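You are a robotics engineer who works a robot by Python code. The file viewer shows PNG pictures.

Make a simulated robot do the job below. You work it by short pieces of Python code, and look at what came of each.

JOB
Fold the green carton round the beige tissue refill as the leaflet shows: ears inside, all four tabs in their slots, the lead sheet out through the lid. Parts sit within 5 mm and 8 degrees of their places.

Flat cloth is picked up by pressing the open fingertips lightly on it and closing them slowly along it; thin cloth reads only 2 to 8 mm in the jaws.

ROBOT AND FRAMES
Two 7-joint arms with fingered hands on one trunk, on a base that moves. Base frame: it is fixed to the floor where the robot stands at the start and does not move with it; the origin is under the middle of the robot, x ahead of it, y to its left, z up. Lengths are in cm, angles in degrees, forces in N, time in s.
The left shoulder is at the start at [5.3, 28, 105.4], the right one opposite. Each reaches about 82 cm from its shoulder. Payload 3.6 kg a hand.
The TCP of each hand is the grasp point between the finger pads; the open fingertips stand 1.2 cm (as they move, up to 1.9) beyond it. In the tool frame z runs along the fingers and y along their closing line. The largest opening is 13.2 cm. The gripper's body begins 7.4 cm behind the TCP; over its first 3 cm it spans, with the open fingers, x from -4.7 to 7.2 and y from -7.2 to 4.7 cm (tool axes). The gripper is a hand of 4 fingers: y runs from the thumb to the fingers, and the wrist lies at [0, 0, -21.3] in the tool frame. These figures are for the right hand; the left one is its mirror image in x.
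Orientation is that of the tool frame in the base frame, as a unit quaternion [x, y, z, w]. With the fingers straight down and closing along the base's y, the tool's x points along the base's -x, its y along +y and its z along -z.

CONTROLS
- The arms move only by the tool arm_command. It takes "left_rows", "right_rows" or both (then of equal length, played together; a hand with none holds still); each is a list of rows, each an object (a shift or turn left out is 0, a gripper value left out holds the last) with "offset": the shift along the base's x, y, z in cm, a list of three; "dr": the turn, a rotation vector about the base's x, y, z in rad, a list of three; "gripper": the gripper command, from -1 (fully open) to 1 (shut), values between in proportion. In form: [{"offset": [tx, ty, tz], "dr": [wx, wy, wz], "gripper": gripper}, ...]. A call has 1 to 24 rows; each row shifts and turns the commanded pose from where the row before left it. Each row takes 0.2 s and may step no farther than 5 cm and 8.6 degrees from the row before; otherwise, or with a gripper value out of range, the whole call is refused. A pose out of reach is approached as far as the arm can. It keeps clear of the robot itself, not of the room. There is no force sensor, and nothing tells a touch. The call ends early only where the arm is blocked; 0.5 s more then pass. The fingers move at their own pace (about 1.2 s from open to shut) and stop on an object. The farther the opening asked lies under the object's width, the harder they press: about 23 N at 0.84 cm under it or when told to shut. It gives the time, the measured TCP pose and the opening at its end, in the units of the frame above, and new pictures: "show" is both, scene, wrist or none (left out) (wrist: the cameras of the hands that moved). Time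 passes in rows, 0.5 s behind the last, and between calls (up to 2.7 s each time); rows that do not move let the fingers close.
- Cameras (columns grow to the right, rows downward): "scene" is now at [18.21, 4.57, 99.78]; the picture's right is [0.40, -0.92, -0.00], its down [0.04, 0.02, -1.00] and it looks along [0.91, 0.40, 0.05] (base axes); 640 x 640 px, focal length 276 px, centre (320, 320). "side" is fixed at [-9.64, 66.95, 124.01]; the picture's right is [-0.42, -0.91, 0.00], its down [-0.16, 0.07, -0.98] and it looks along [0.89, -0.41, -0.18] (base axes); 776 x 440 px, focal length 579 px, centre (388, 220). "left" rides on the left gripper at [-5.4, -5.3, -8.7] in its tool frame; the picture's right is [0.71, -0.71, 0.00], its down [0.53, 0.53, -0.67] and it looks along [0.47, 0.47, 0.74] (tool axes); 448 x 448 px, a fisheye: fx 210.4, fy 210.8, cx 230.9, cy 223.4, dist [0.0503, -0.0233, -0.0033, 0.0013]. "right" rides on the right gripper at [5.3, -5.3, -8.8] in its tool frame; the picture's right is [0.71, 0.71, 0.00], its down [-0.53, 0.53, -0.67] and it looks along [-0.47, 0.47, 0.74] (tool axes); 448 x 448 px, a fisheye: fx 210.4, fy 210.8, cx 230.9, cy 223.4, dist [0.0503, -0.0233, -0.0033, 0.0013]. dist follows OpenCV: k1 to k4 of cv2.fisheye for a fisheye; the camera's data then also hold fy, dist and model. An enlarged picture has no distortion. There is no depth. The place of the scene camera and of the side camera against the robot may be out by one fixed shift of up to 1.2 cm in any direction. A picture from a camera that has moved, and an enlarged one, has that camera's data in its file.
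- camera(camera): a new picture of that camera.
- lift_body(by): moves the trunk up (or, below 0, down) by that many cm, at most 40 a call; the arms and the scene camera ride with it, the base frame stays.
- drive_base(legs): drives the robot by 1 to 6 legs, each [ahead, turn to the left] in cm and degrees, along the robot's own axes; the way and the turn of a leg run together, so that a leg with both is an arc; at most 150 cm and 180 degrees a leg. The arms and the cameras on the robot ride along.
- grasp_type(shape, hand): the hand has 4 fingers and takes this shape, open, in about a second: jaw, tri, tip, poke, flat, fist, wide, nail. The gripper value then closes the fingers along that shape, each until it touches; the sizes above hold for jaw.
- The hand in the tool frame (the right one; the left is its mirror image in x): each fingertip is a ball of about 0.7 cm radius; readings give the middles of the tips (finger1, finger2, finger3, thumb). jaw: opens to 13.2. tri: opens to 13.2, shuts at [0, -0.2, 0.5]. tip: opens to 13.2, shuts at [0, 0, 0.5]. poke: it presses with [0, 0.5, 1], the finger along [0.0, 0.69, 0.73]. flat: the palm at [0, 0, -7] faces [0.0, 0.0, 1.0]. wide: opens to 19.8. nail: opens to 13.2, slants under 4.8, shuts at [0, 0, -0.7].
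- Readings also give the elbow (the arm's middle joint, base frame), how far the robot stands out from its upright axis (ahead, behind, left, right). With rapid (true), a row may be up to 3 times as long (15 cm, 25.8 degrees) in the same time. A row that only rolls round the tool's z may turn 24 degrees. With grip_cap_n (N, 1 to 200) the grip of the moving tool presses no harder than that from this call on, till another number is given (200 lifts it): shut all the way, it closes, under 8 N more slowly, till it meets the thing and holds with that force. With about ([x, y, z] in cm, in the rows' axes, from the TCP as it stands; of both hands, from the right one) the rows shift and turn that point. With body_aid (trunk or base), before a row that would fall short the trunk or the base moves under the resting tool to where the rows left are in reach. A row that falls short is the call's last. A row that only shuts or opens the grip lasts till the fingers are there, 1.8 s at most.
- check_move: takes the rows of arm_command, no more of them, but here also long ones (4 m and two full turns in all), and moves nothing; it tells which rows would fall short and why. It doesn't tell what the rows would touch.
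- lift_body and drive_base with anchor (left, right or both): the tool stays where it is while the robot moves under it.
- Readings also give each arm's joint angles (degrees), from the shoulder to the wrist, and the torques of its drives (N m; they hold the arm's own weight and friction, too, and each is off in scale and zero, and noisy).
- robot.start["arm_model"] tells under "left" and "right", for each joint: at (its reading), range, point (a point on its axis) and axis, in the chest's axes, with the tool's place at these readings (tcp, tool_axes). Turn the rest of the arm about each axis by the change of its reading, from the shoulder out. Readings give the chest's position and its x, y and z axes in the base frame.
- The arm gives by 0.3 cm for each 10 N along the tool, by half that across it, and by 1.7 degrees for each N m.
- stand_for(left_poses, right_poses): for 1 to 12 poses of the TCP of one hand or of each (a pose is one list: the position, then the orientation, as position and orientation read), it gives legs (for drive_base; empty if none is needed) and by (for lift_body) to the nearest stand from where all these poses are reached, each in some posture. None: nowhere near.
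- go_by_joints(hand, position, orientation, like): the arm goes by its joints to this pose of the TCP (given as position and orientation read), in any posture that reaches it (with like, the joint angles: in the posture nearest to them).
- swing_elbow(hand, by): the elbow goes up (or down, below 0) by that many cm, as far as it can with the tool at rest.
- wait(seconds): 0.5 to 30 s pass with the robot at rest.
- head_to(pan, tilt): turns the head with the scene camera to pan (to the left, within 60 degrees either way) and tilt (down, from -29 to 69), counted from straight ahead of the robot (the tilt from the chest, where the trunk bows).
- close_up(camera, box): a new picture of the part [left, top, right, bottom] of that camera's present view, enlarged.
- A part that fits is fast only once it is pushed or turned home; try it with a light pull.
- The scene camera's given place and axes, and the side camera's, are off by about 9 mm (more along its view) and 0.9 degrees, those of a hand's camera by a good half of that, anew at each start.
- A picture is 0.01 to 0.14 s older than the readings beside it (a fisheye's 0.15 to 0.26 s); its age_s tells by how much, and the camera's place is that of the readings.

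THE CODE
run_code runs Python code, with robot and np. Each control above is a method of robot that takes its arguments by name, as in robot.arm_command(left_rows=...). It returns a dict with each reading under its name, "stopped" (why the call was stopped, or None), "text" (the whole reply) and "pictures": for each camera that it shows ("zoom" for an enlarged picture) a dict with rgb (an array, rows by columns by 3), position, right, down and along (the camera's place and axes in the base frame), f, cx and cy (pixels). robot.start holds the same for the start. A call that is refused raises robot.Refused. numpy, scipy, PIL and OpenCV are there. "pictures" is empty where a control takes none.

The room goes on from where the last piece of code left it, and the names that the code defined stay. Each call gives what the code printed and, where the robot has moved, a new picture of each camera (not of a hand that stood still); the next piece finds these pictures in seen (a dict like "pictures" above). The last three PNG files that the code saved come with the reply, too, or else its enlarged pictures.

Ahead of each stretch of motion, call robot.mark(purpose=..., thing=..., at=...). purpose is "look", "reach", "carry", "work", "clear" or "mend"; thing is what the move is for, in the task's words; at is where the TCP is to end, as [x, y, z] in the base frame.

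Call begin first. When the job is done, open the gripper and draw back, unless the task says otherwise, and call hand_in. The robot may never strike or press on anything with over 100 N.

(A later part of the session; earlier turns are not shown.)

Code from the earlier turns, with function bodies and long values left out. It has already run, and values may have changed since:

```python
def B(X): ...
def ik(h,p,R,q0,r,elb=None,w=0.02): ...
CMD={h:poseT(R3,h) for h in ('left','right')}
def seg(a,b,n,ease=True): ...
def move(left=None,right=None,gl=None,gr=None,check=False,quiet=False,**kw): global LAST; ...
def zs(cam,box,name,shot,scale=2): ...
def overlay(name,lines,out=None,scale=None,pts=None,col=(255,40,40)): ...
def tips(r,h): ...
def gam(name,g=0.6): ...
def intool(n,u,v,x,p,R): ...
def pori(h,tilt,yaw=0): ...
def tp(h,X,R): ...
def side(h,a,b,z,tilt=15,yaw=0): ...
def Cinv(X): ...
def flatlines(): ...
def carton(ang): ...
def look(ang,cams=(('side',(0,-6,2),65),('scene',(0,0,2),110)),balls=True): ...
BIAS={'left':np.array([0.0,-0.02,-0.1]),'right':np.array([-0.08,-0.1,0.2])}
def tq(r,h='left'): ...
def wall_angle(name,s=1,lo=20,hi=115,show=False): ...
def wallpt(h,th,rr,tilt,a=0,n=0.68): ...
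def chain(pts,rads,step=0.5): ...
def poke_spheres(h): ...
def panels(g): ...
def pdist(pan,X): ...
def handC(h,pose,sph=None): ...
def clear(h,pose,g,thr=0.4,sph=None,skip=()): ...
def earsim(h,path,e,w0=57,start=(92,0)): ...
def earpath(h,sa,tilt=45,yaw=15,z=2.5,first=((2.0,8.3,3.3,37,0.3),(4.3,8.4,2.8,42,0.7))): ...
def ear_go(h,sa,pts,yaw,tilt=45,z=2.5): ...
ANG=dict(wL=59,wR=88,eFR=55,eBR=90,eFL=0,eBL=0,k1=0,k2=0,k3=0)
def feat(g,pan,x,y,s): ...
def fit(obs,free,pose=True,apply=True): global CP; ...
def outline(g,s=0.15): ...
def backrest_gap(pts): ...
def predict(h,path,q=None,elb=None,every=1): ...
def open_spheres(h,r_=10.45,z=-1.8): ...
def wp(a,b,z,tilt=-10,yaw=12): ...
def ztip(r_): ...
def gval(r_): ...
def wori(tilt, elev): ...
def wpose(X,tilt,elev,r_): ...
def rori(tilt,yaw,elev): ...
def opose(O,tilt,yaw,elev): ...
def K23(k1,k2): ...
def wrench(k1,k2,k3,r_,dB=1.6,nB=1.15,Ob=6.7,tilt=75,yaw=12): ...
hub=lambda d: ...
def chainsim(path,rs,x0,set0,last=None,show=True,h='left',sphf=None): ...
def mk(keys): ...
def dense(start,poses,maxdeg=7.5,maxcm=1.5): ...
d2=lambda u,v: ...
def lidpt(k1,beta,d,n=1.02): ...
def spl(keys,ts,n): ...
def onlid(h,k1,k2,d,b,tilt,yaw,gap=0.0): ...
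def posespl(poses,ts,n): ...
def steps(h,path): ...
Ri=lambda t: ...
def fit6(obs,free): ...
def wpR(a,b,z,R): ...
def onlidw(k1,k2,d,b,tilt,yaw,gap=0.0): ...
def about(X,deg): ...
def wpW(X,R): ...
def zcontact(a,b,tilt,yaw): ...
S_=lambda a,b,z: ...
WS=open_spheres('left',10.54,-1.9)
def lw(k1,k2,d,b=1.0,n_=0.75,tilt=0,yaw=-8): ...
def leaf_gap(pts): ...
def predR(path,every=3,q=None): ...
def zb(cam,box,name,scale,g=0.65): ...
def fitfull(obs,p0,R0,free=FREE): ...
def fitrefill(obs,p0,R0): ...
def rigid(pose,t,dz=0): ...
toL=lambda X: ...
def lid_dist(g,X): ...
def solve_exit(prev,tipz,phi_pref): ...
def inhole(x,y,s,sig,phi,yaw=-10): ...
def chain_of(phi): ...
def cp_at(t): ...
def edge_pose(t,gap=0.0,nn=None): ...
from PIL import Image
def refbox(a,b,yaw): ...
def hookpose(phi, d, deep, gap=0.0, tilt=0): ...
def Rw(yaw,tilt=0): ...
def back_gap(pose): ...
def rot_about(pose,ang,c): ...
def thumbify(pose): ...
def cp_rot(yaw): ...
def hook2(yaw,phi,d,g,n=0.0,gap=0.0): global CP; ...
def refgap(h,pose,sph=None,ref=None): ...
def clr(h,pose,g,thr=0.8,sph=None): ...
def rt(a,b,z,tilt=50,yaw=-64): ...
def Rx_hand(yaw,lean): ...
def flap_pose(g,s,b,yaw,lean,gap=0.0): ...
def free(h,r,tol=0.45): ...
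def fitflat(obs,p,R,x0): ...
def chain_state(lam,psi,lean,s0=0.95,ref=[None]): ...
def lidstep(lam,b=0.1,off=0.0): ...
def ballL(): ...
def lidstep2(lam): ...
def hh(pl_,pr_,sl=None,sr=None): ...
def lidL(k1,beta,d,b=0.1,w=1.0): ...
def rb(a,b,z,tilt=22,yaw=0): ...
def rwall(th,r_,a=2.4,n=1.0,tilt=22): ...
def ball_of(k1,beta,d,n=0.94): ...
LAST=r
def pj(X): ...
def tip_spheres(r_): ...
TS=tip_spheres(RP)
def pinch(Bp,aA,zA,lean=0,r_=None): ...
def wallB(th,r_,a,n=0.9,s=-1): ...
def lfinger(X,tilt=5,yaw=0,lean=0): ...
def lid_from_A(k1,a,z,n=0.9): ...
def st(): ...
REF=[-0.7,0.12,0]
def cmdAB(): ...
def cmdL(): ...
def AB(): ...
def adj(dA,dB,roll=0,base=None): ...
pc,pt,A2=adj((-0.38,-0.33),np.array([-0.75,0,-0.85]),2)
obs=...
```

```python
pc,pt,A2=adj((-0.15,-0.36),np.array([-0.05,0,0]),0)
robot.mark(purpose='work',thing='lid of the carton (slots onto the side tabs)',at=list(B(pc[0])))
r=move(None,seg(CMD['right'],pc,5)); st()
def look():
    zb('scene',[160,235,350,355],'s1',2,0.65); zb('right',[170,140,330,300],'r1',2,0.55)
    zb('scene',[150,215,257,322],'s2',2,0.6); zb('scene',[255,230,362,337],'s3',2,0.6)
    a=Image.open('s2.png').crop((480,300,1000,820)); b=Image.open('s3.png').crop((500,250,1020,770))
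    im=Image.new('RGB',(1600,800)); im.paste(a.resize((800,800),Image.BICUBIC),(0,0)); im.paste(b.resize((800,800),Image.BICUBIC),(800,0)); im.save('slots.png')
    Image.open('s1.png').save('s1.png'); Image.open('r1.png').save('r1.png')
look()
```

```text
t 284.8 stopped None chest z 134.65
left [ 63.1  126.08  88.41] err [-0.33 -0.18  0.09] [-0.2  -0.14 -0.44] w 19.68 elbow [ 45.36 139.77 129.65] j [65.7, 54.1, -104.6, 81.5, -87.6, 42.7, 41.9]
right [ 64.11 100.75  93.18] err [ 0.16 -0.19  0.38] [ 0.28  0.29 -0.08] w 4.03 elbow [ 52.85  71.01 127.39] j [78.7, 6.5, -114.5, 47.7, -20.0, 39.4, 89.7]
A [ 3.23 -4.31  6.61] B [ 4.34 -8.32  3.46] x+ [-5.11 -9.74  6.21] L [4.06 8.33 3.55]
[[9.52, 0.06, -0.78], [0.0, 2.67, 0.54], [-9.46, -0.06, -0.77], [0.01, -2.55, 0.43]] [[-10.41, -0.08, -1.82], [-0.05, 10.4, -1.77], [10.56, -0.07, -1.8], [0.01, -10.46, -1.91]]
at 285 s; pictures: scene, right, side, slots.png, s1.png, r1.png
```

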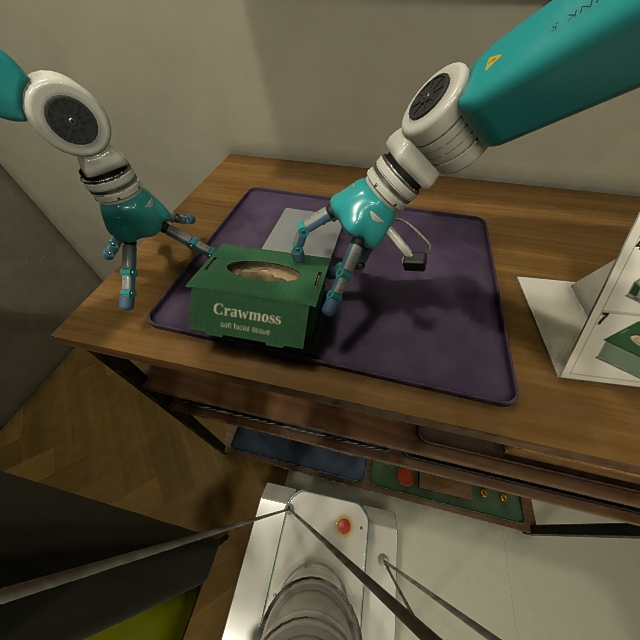

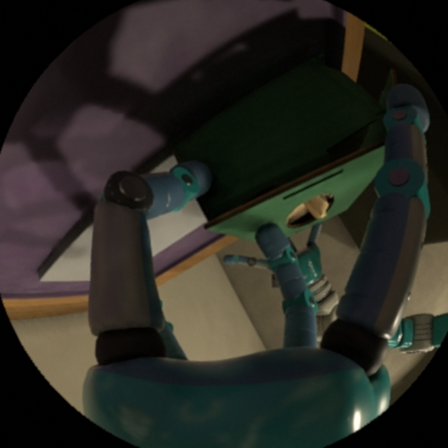

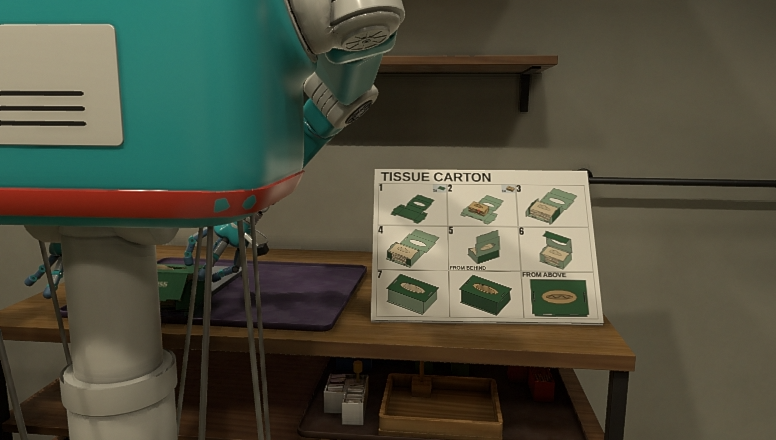

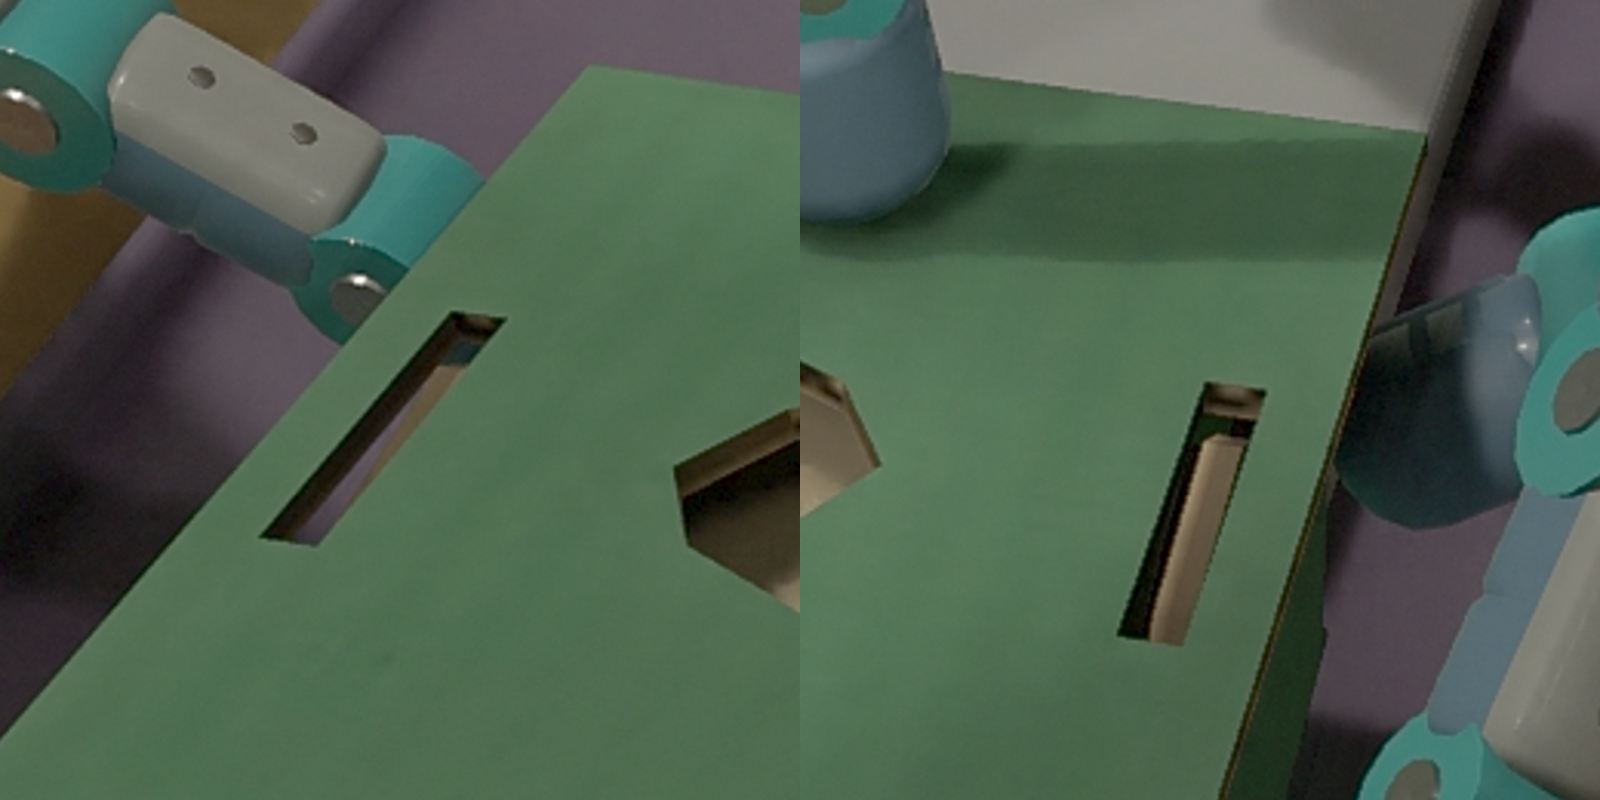

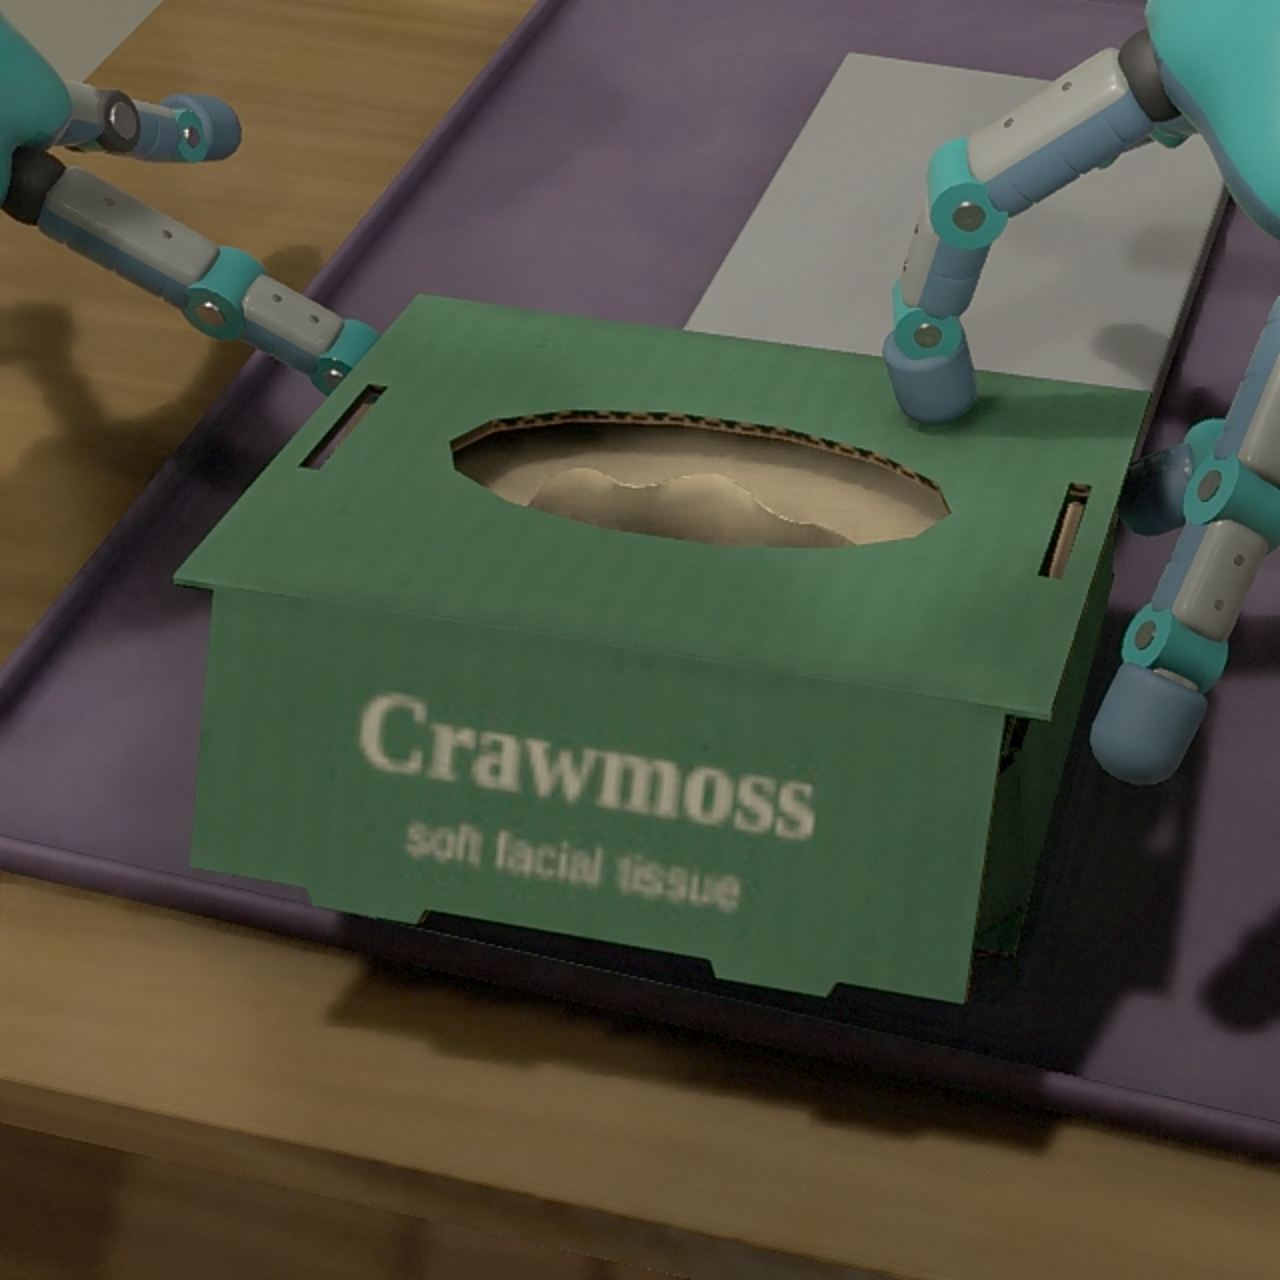

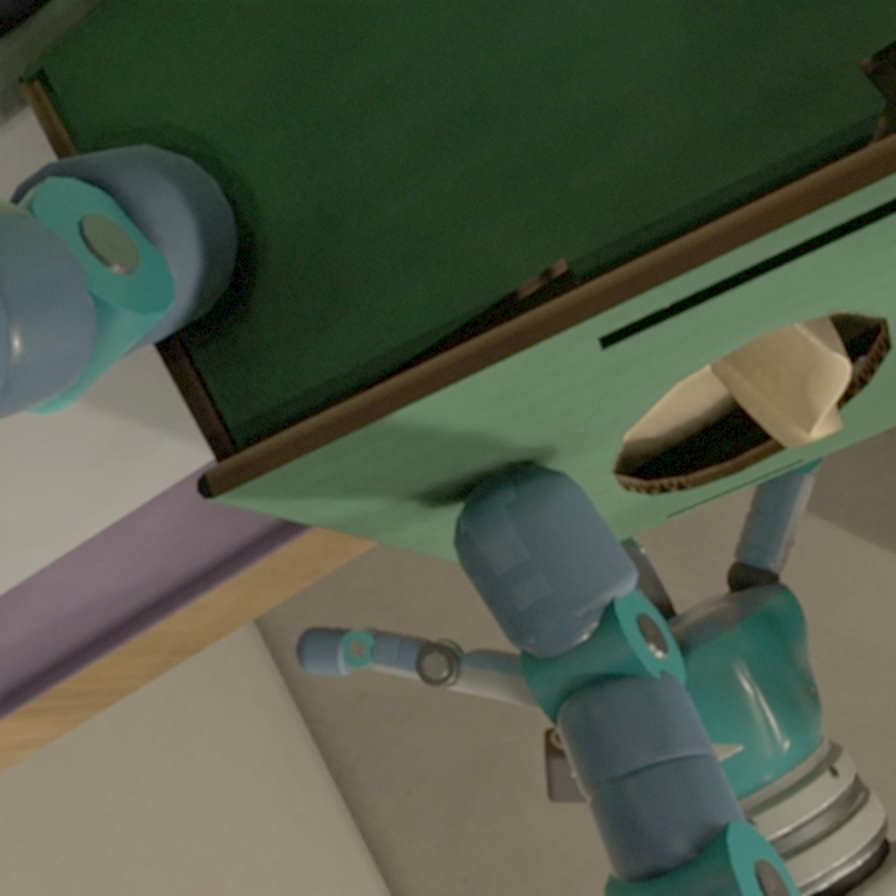

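```python
ANG.update(k2=80)
obs=[('s1','lid',10.47,8.42,-0.15,173,578),('s1','lid',10.47,-8.42,-0.15,1050,712),('s1','lid',-0.05,-8.42,-0.15,1147,392),('s1','lid',-0.05,8.42,-0.15,417,295),
('s1','flap',5.39,7.62,-0.15,190,865),('s1','flap',5.39,-7.62,-0.15,966,1003),
('s1','base',-5.91,-7.72,-0.15,1016,957),('s1','lid',6.76,7.84,-0.15,299,466),('s1','lid',3.75,7.84,-0.15,369,385),('s1','lid',6.76,-7.84,-0.15,1061,579),('s1','lid',3.75,-7.84,-0.15,1091,486)]
fit(obs,['k1','k2','k3']); ANG.update(wL=90,wR=90,eBL=90,eBR=90)
overlay('s2',outline(ANG,-0.15),out='a',scale=2); overlay('s3',outline(ANG,-0.15),out='b',scale=2)
st()
```

```text
pose [ 60.04 107.34  87.8    1.67] {'k1': 89.6, 'k2': 82.6, 'k3': 51.6} res [1.1 1.  1.6 1.9 1.  1.1 1.2 1.4 1.9 0.5 1.1]
A [ 3.22 -4.36  6.61] B [ 4.31 -8.37  3.46] x+ [-5.13 -9.77  6.21] L [4.09 8.28 3.55]
[[9.52, 0.06, -0.78], [0.0, 2.67, 0.54], [-9.46, -0.06, -0.77], [0.01, -2.55, 0.43]] [[-10.41, -0.08, -1.82], [-0.05, 10.4, -1.77], [10.56, -0.07, -1.8], [0.01, -10.46, -1.91]]
at 285 s; pictures: a.png, b.png
```

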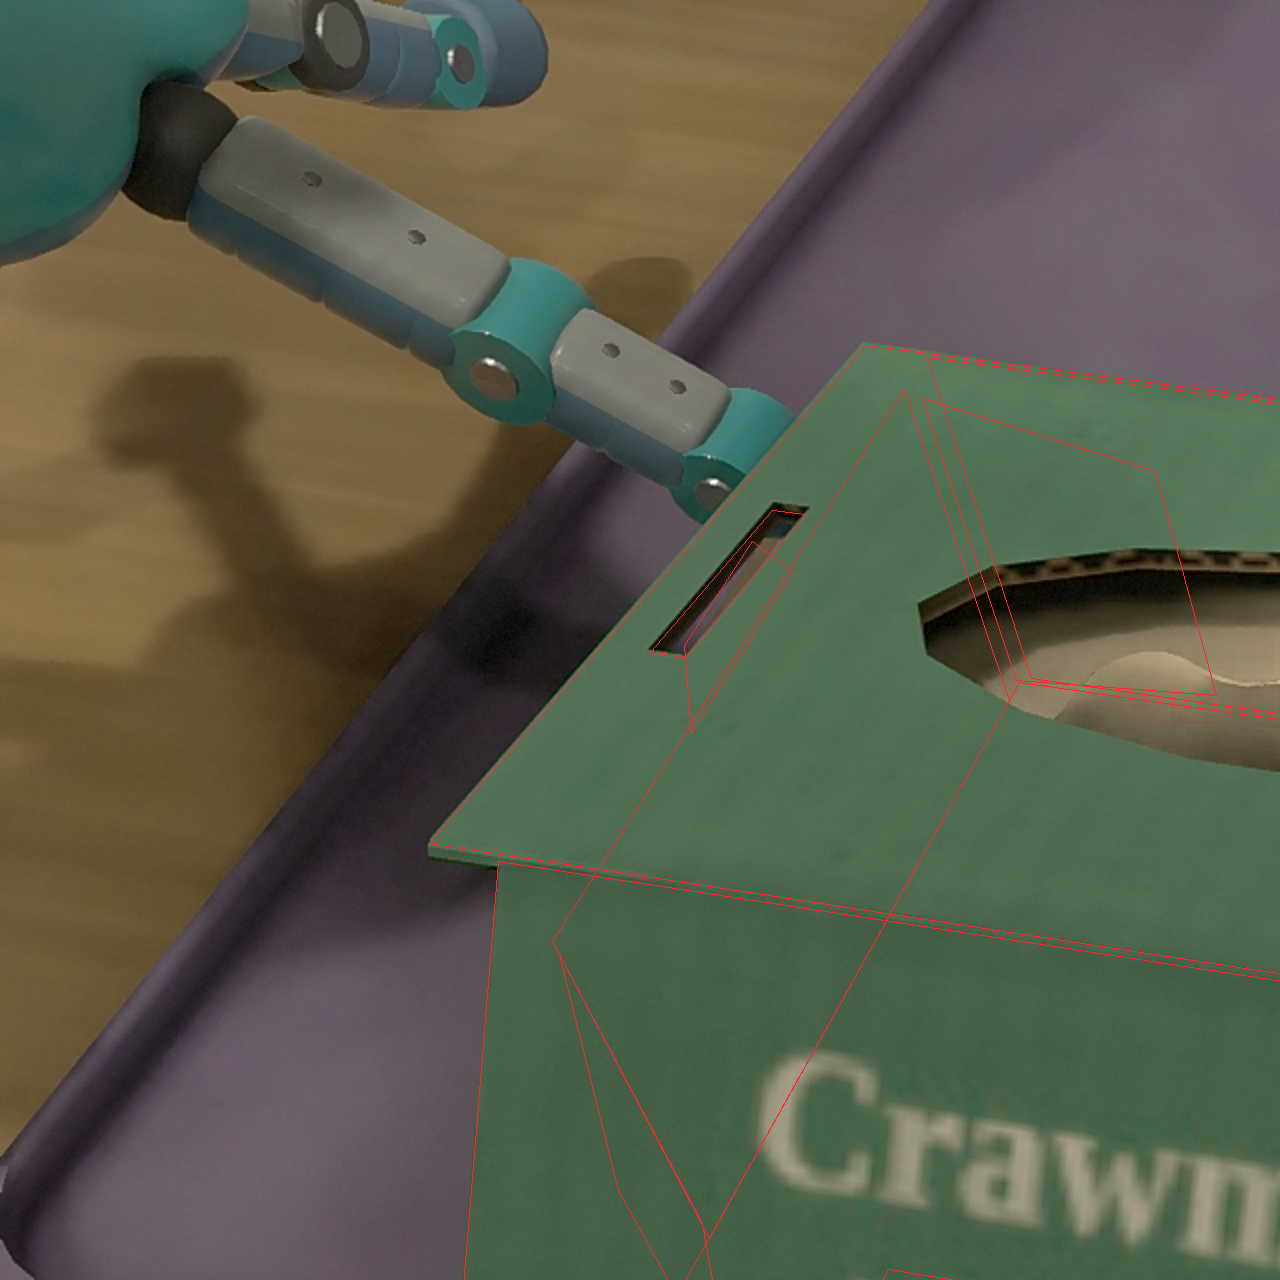

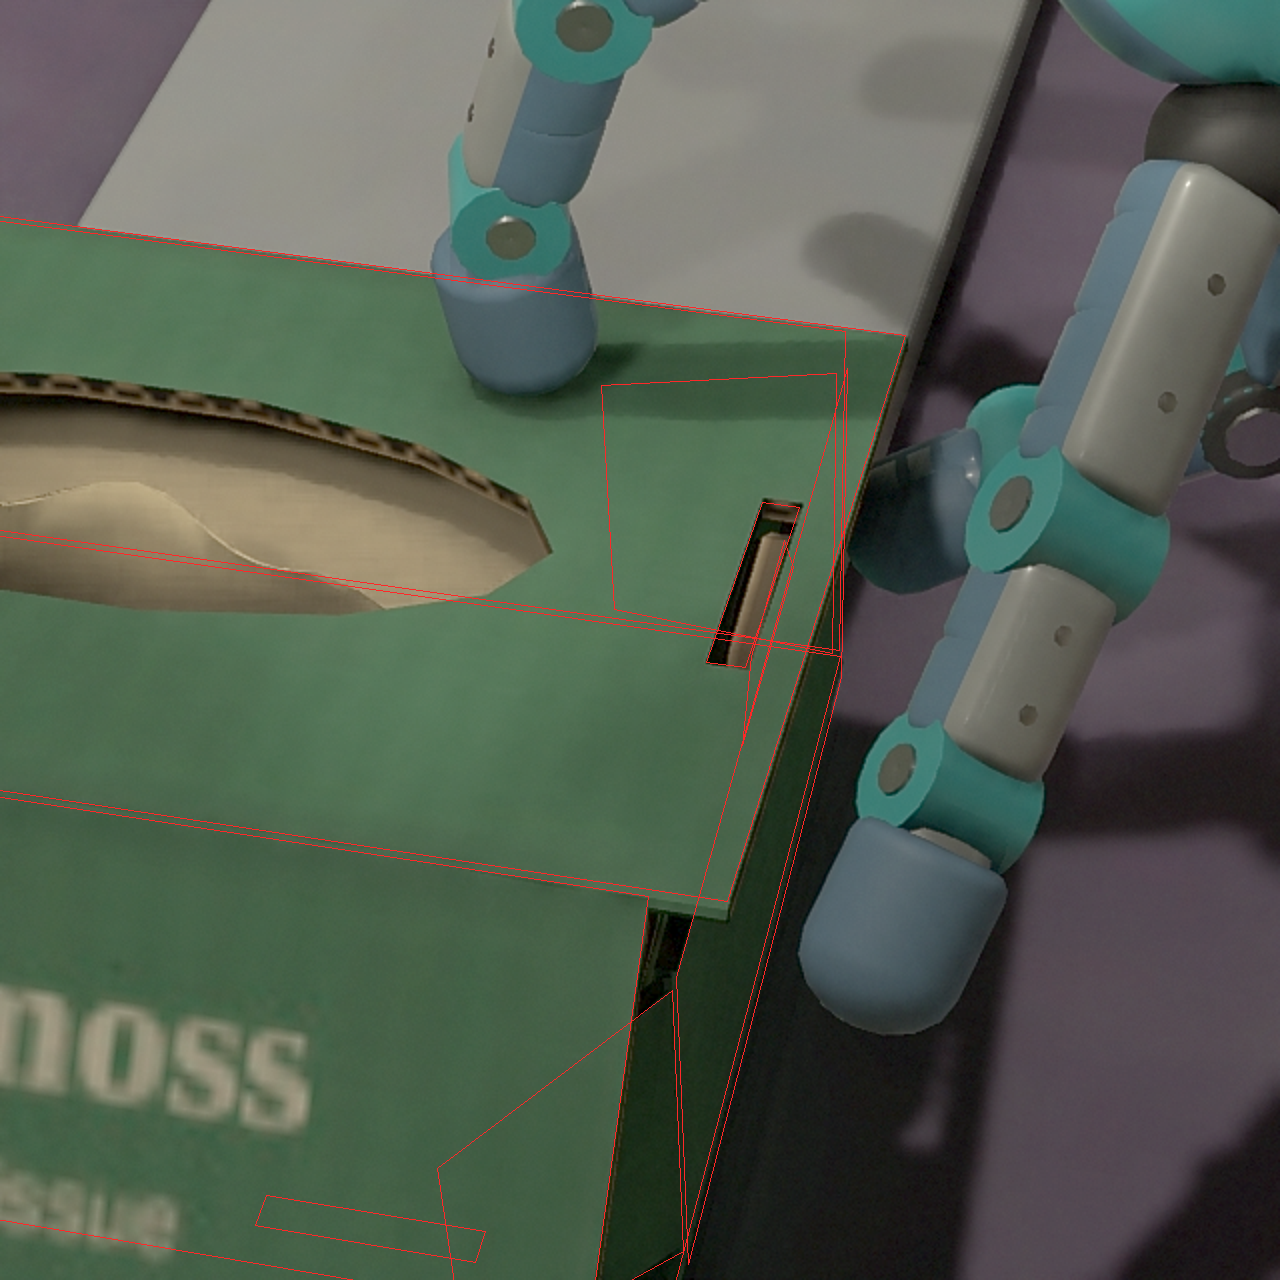

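```python
zs('side',[440,222,600,322],'leaf3','leaf3',2); zs('side',[372,265,532,322],'leaf4','leaf4',2)
print(WS[0].round(2)[WS[1]=='fx+'])
```

```text
[[ 3.7   0.   -7.9   0.75]
 [ 4.09  0.   -7.57  0.75]
 [ 4.49  0.   -7.24  0.75]
 [ 4.88  0.   -6.91  0.75]
 [ 5.27  0.   -6.58  0.75]
 [ 5.67  0.   -6.24  0.75]
 [ 6.06  0.   -5.91  0.75]
 [ 6.46  0.   -5.58  0.75]
 [ 6.85  0.   -5.25  0.75]
 [ 7.24  0.   -4.92  0.75]
 [ 7.64  0.   -4.59  0.75]
 [ 8.03  0.   -4.26  0.75]
 [ 8.42  0.   -3.93  0.75]
 [ 8.82  0.   -3.6   0.75]
 [ 9.21  0.   -3.27  0.75]
 [ 9.77  0.   -2.84  0.85]
 [10.05  0.   -2.6   0.85]
 [10.32  0.   -2.36  0.85]
 [10.6   0.   -2.12  0.85]]
at 285 s; pictures: leaf3.png, leaf4.png
```

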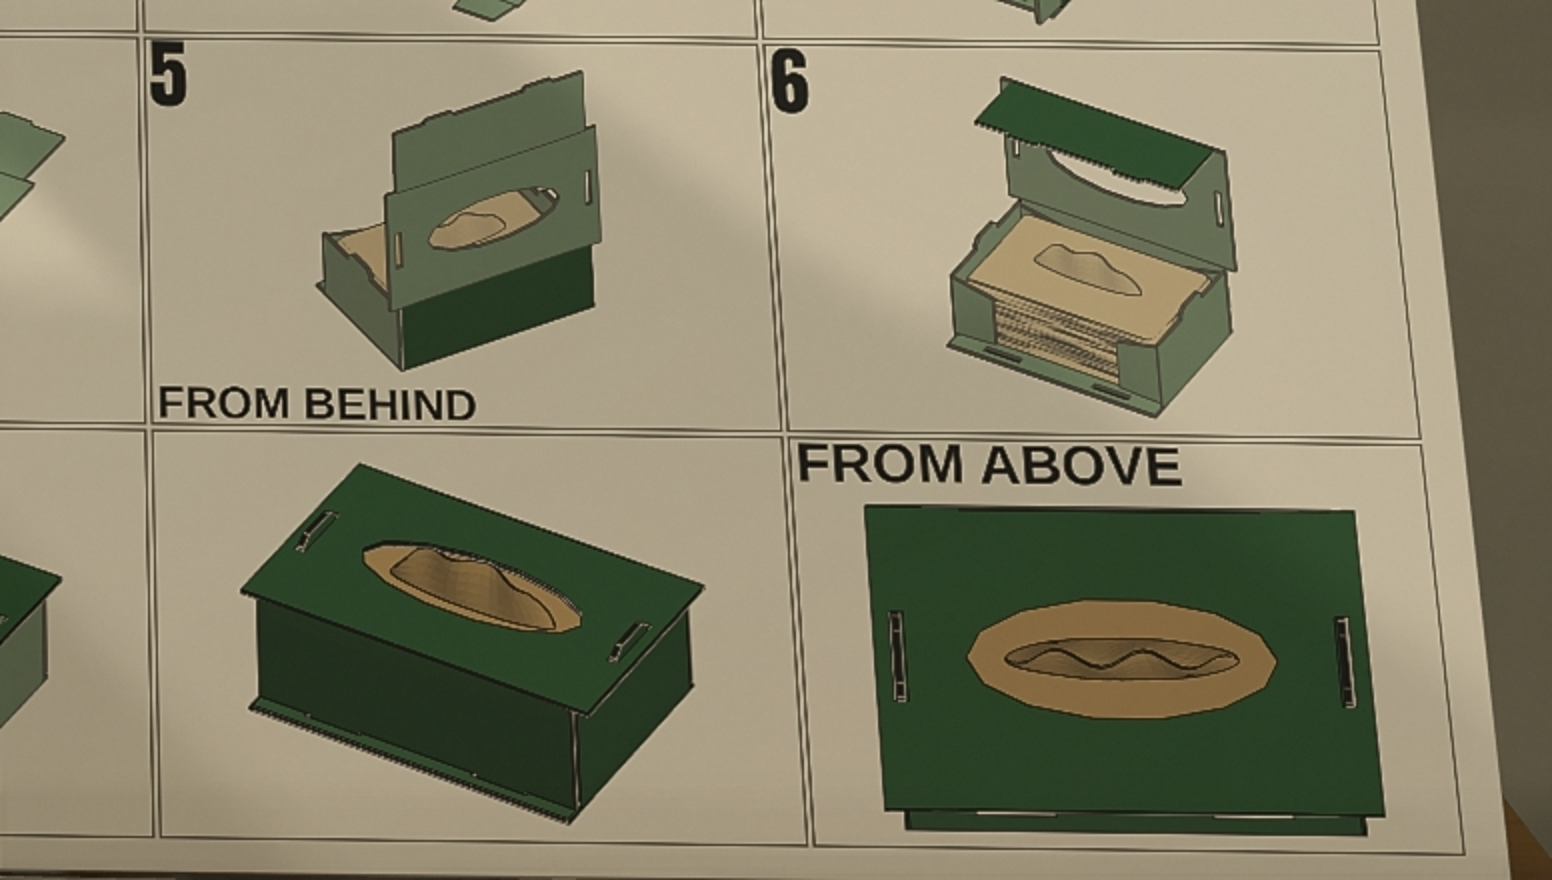

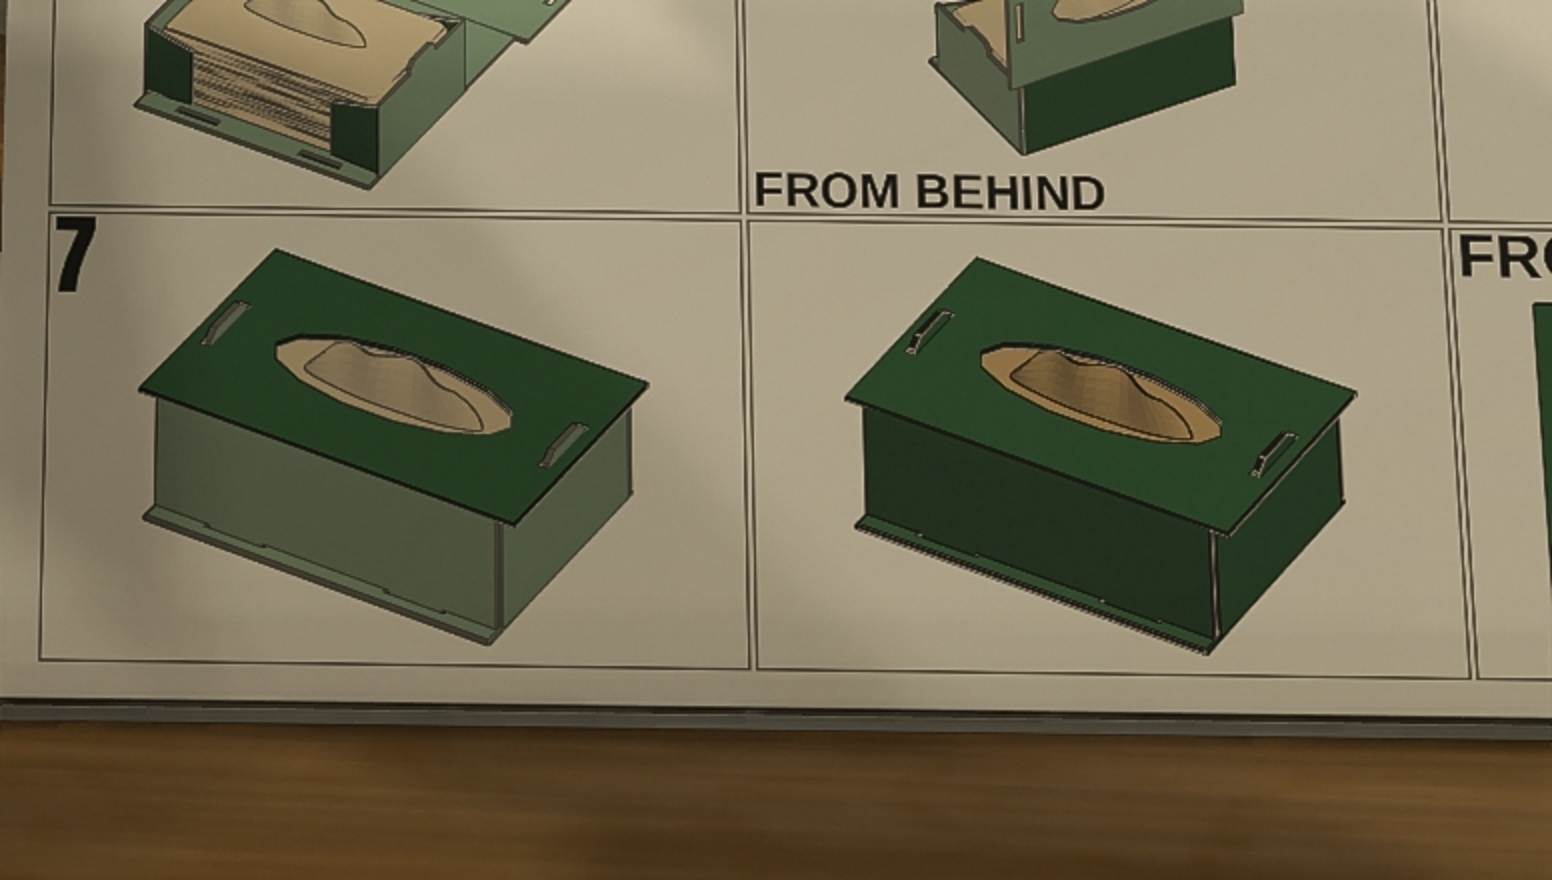

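```python
pc,pt,A2=adj((-0.05,-0.15),np.array([0,0,0]),0)
robot.mark(purpose='work',thing='lid of the carton (side tabs into their slots)',at=list(B(pc[0])))
r=move(None,seg(CMD['right'],pc,3)); st(); look()
```

```text
t 285.9 stopped None chest z 134.65
left [ 63.09 126.08  88.41] err [-0.34 -0.18  0.09] [-0.2  -0.14 -0.44] w 19.68 elbow [ 45.36 139.77 129.65] j [65.7, 54.0, -104.6, 81.5, -87.6, 42.8, 41.9]
right [ 64.12 100.71  93.2 ] err [ 0.2  -0.29  0.46] [ 0.43 -0.   -0.34] w 4.09 elbow [ 53.24  71.42 128.02] j [80.2, 6.0, -116.0, 48.7, -20.5, 38.3, 91.8]
A [ 3.22 -4.55  6.58] B [ 4.42 -8.52  3.44] x+ [-5.14 -9.77  6.17] L [4.08 8.27 3.55]
[[9.52, 0.06, -0.78], [0.05, 2.54, 0.41], [-9.46, -0.06, -0.77], [-0.04, -2.66, 0.47]] [[-10.41, -0.08, -1.82], [-0.05, 10.4, -1.77], [10.56, -0.07, -1.8], [0.01, -10.46, -1.91]]
at 286 s; pictures: scene, side, slots.png, s1.png, r1.png
```

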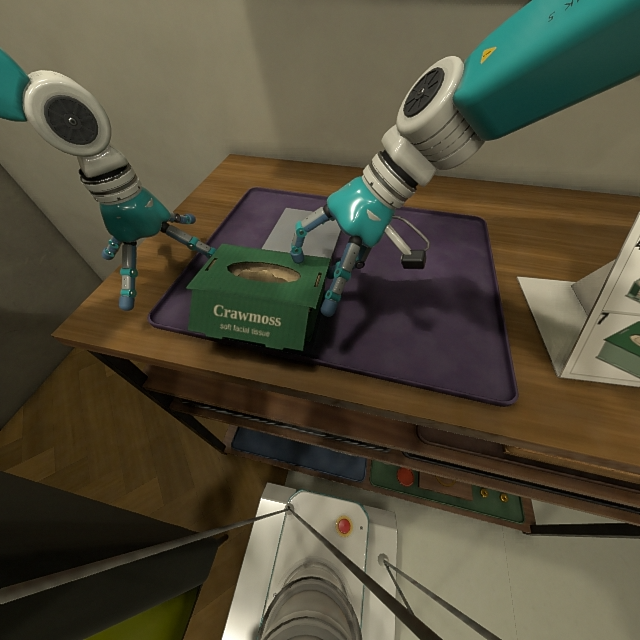

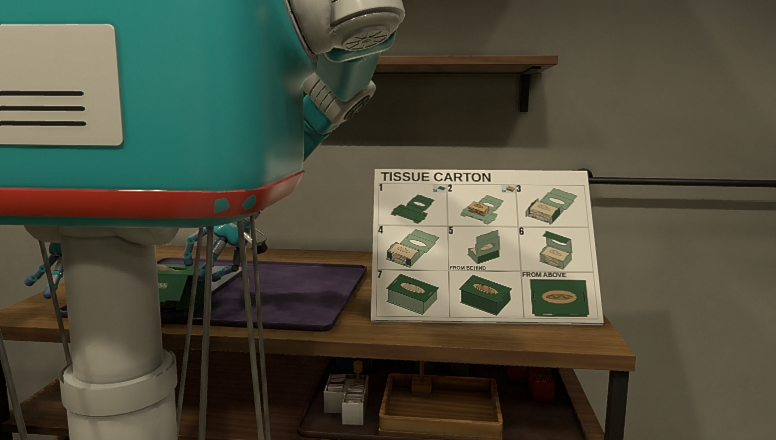

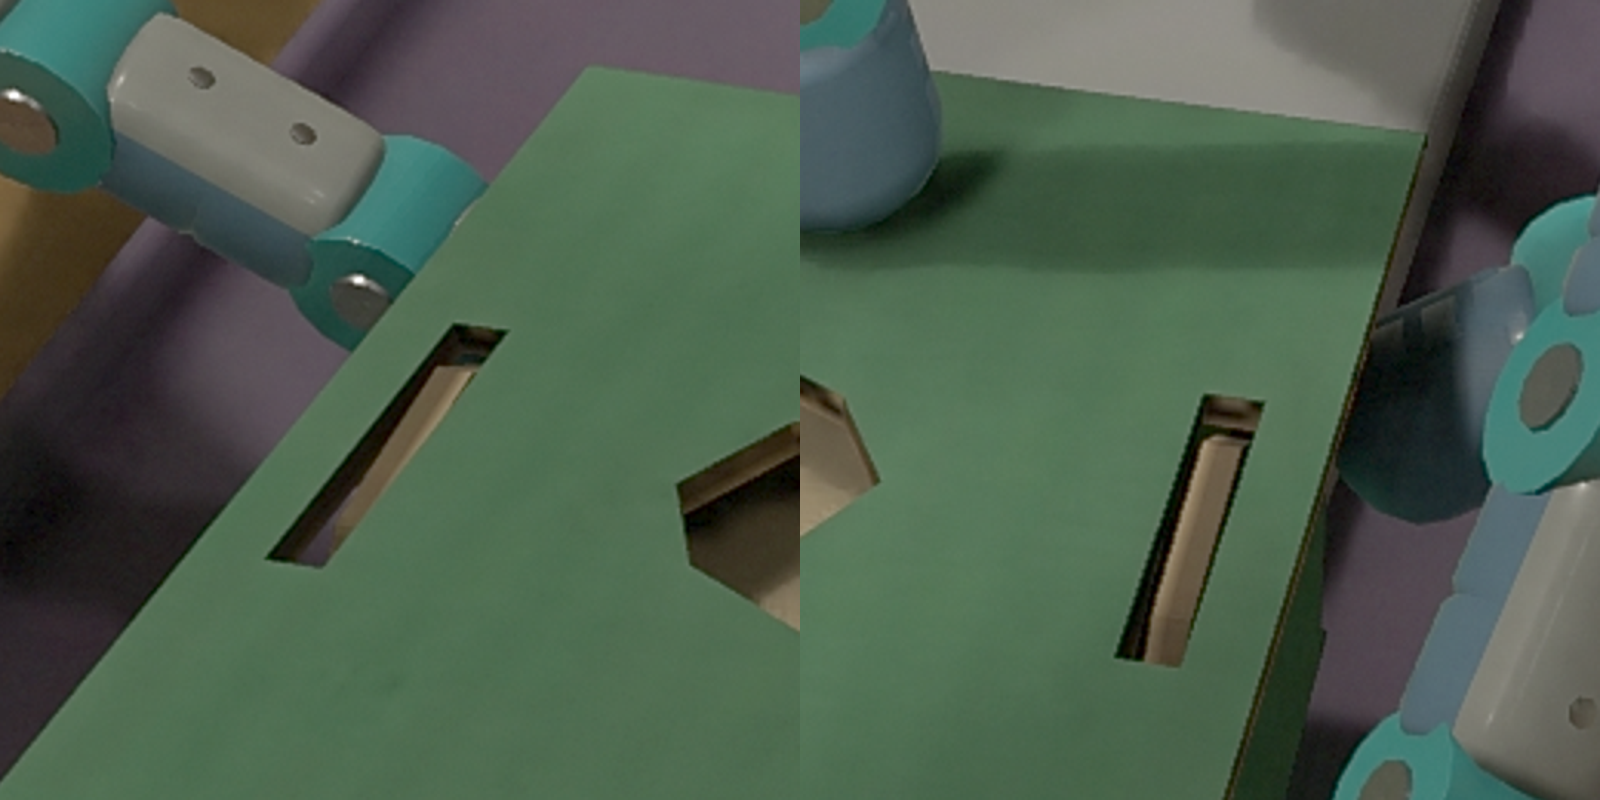

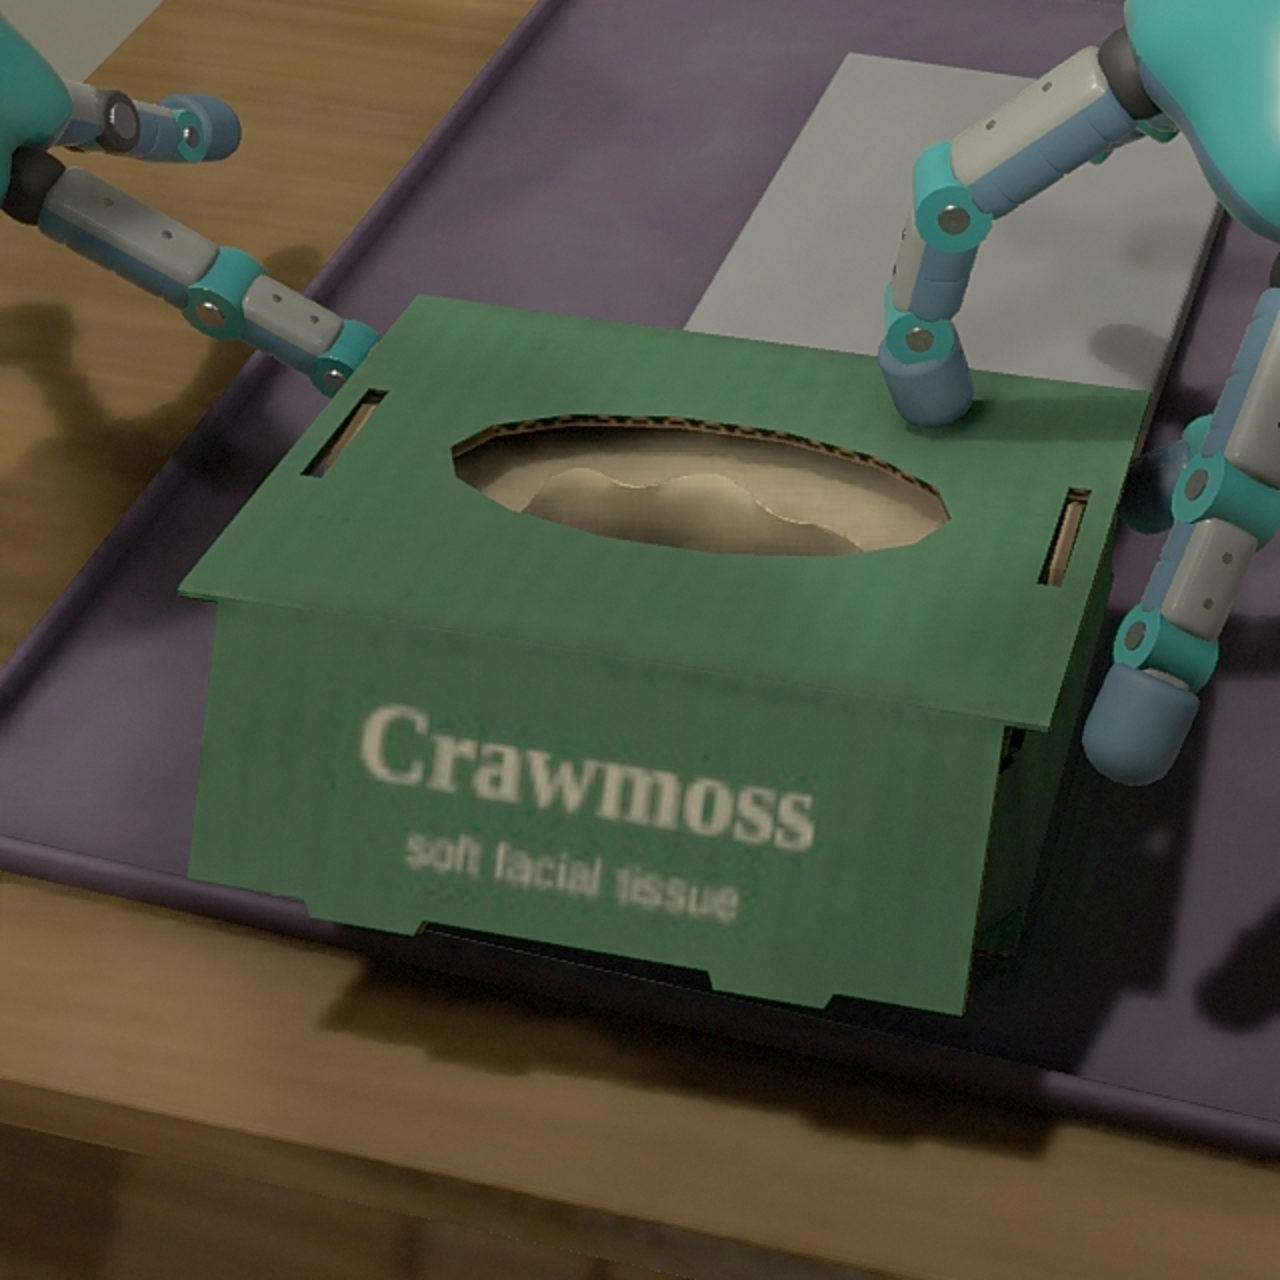

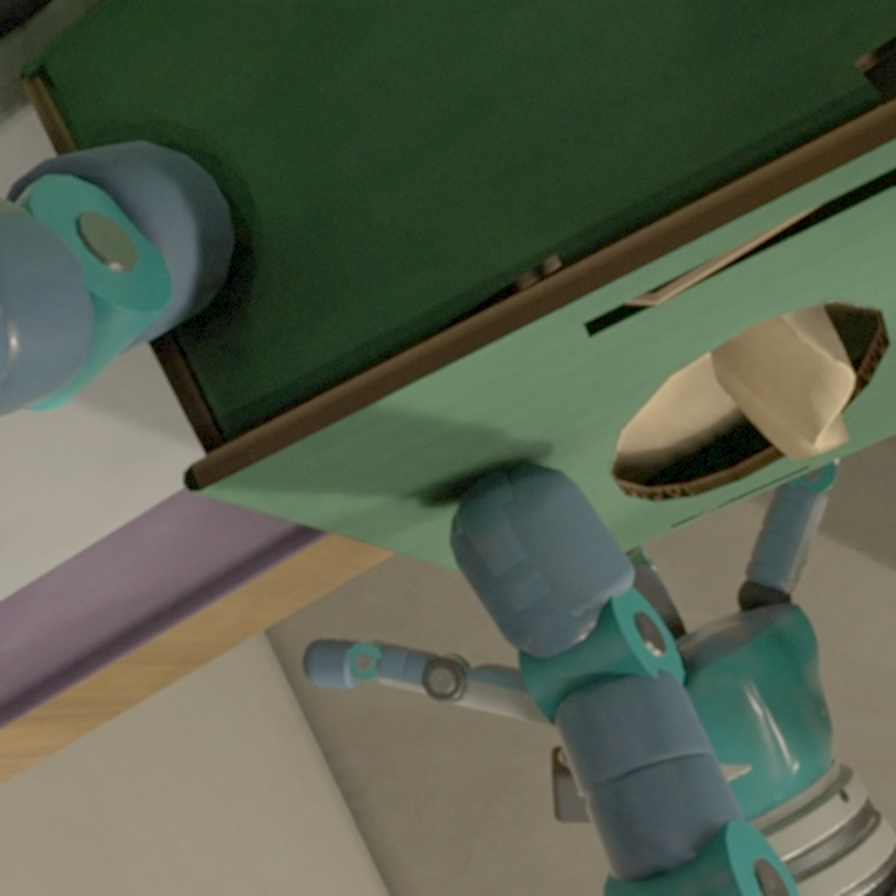

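```python
pc,pt,A2=adj((-0.04,-0.18),np.array([0,0,-0.08]),0)
r=move(None,seg(CMD['right'],pc,3)); st(); look()
```

```text
t 286.9 stopped None chest z 134.87
left [ 63.31 126.    88.51] err [-0.12 -0.26  0.19] [-0.2  -0.13 -0.35] w 19.68 elbow [ 45.36 139.77 129.65] j [65.7, 54.0, -104.6, 81.4, -87.7, 42.8, 42.0]
right [ 64.14 100.73  93.16] err [ 0.24 -0.31  0.54] [0.73 0.21 0.01] w 4.13 elbow [ 52.72  71.52 128.12] j [80.8, 5.3, -116.9, 48.3, -20.9, 38.5, 92.6]
A [ 3.26 -4.45  6.46] B [ 4.46 -8.53  3.44] x+ [-5.1  -9.82  6.13] L [4.31 8.18 3.65]
[[9.52, 0.06, -0.78], [-0.03, 2.56, 0.47], [-9.46, -0.06, -0.77], [-0.04, -2.66, 0.47]] [[-10.41, -0.08, -1.82], [-0.05, 10.4, -1.77], [10.56, -0.07, -1.8], [0.01, -10.46, -1.91]]
at 287 s; pictures: scene, side, slots.png, s1.png, r1.png
```

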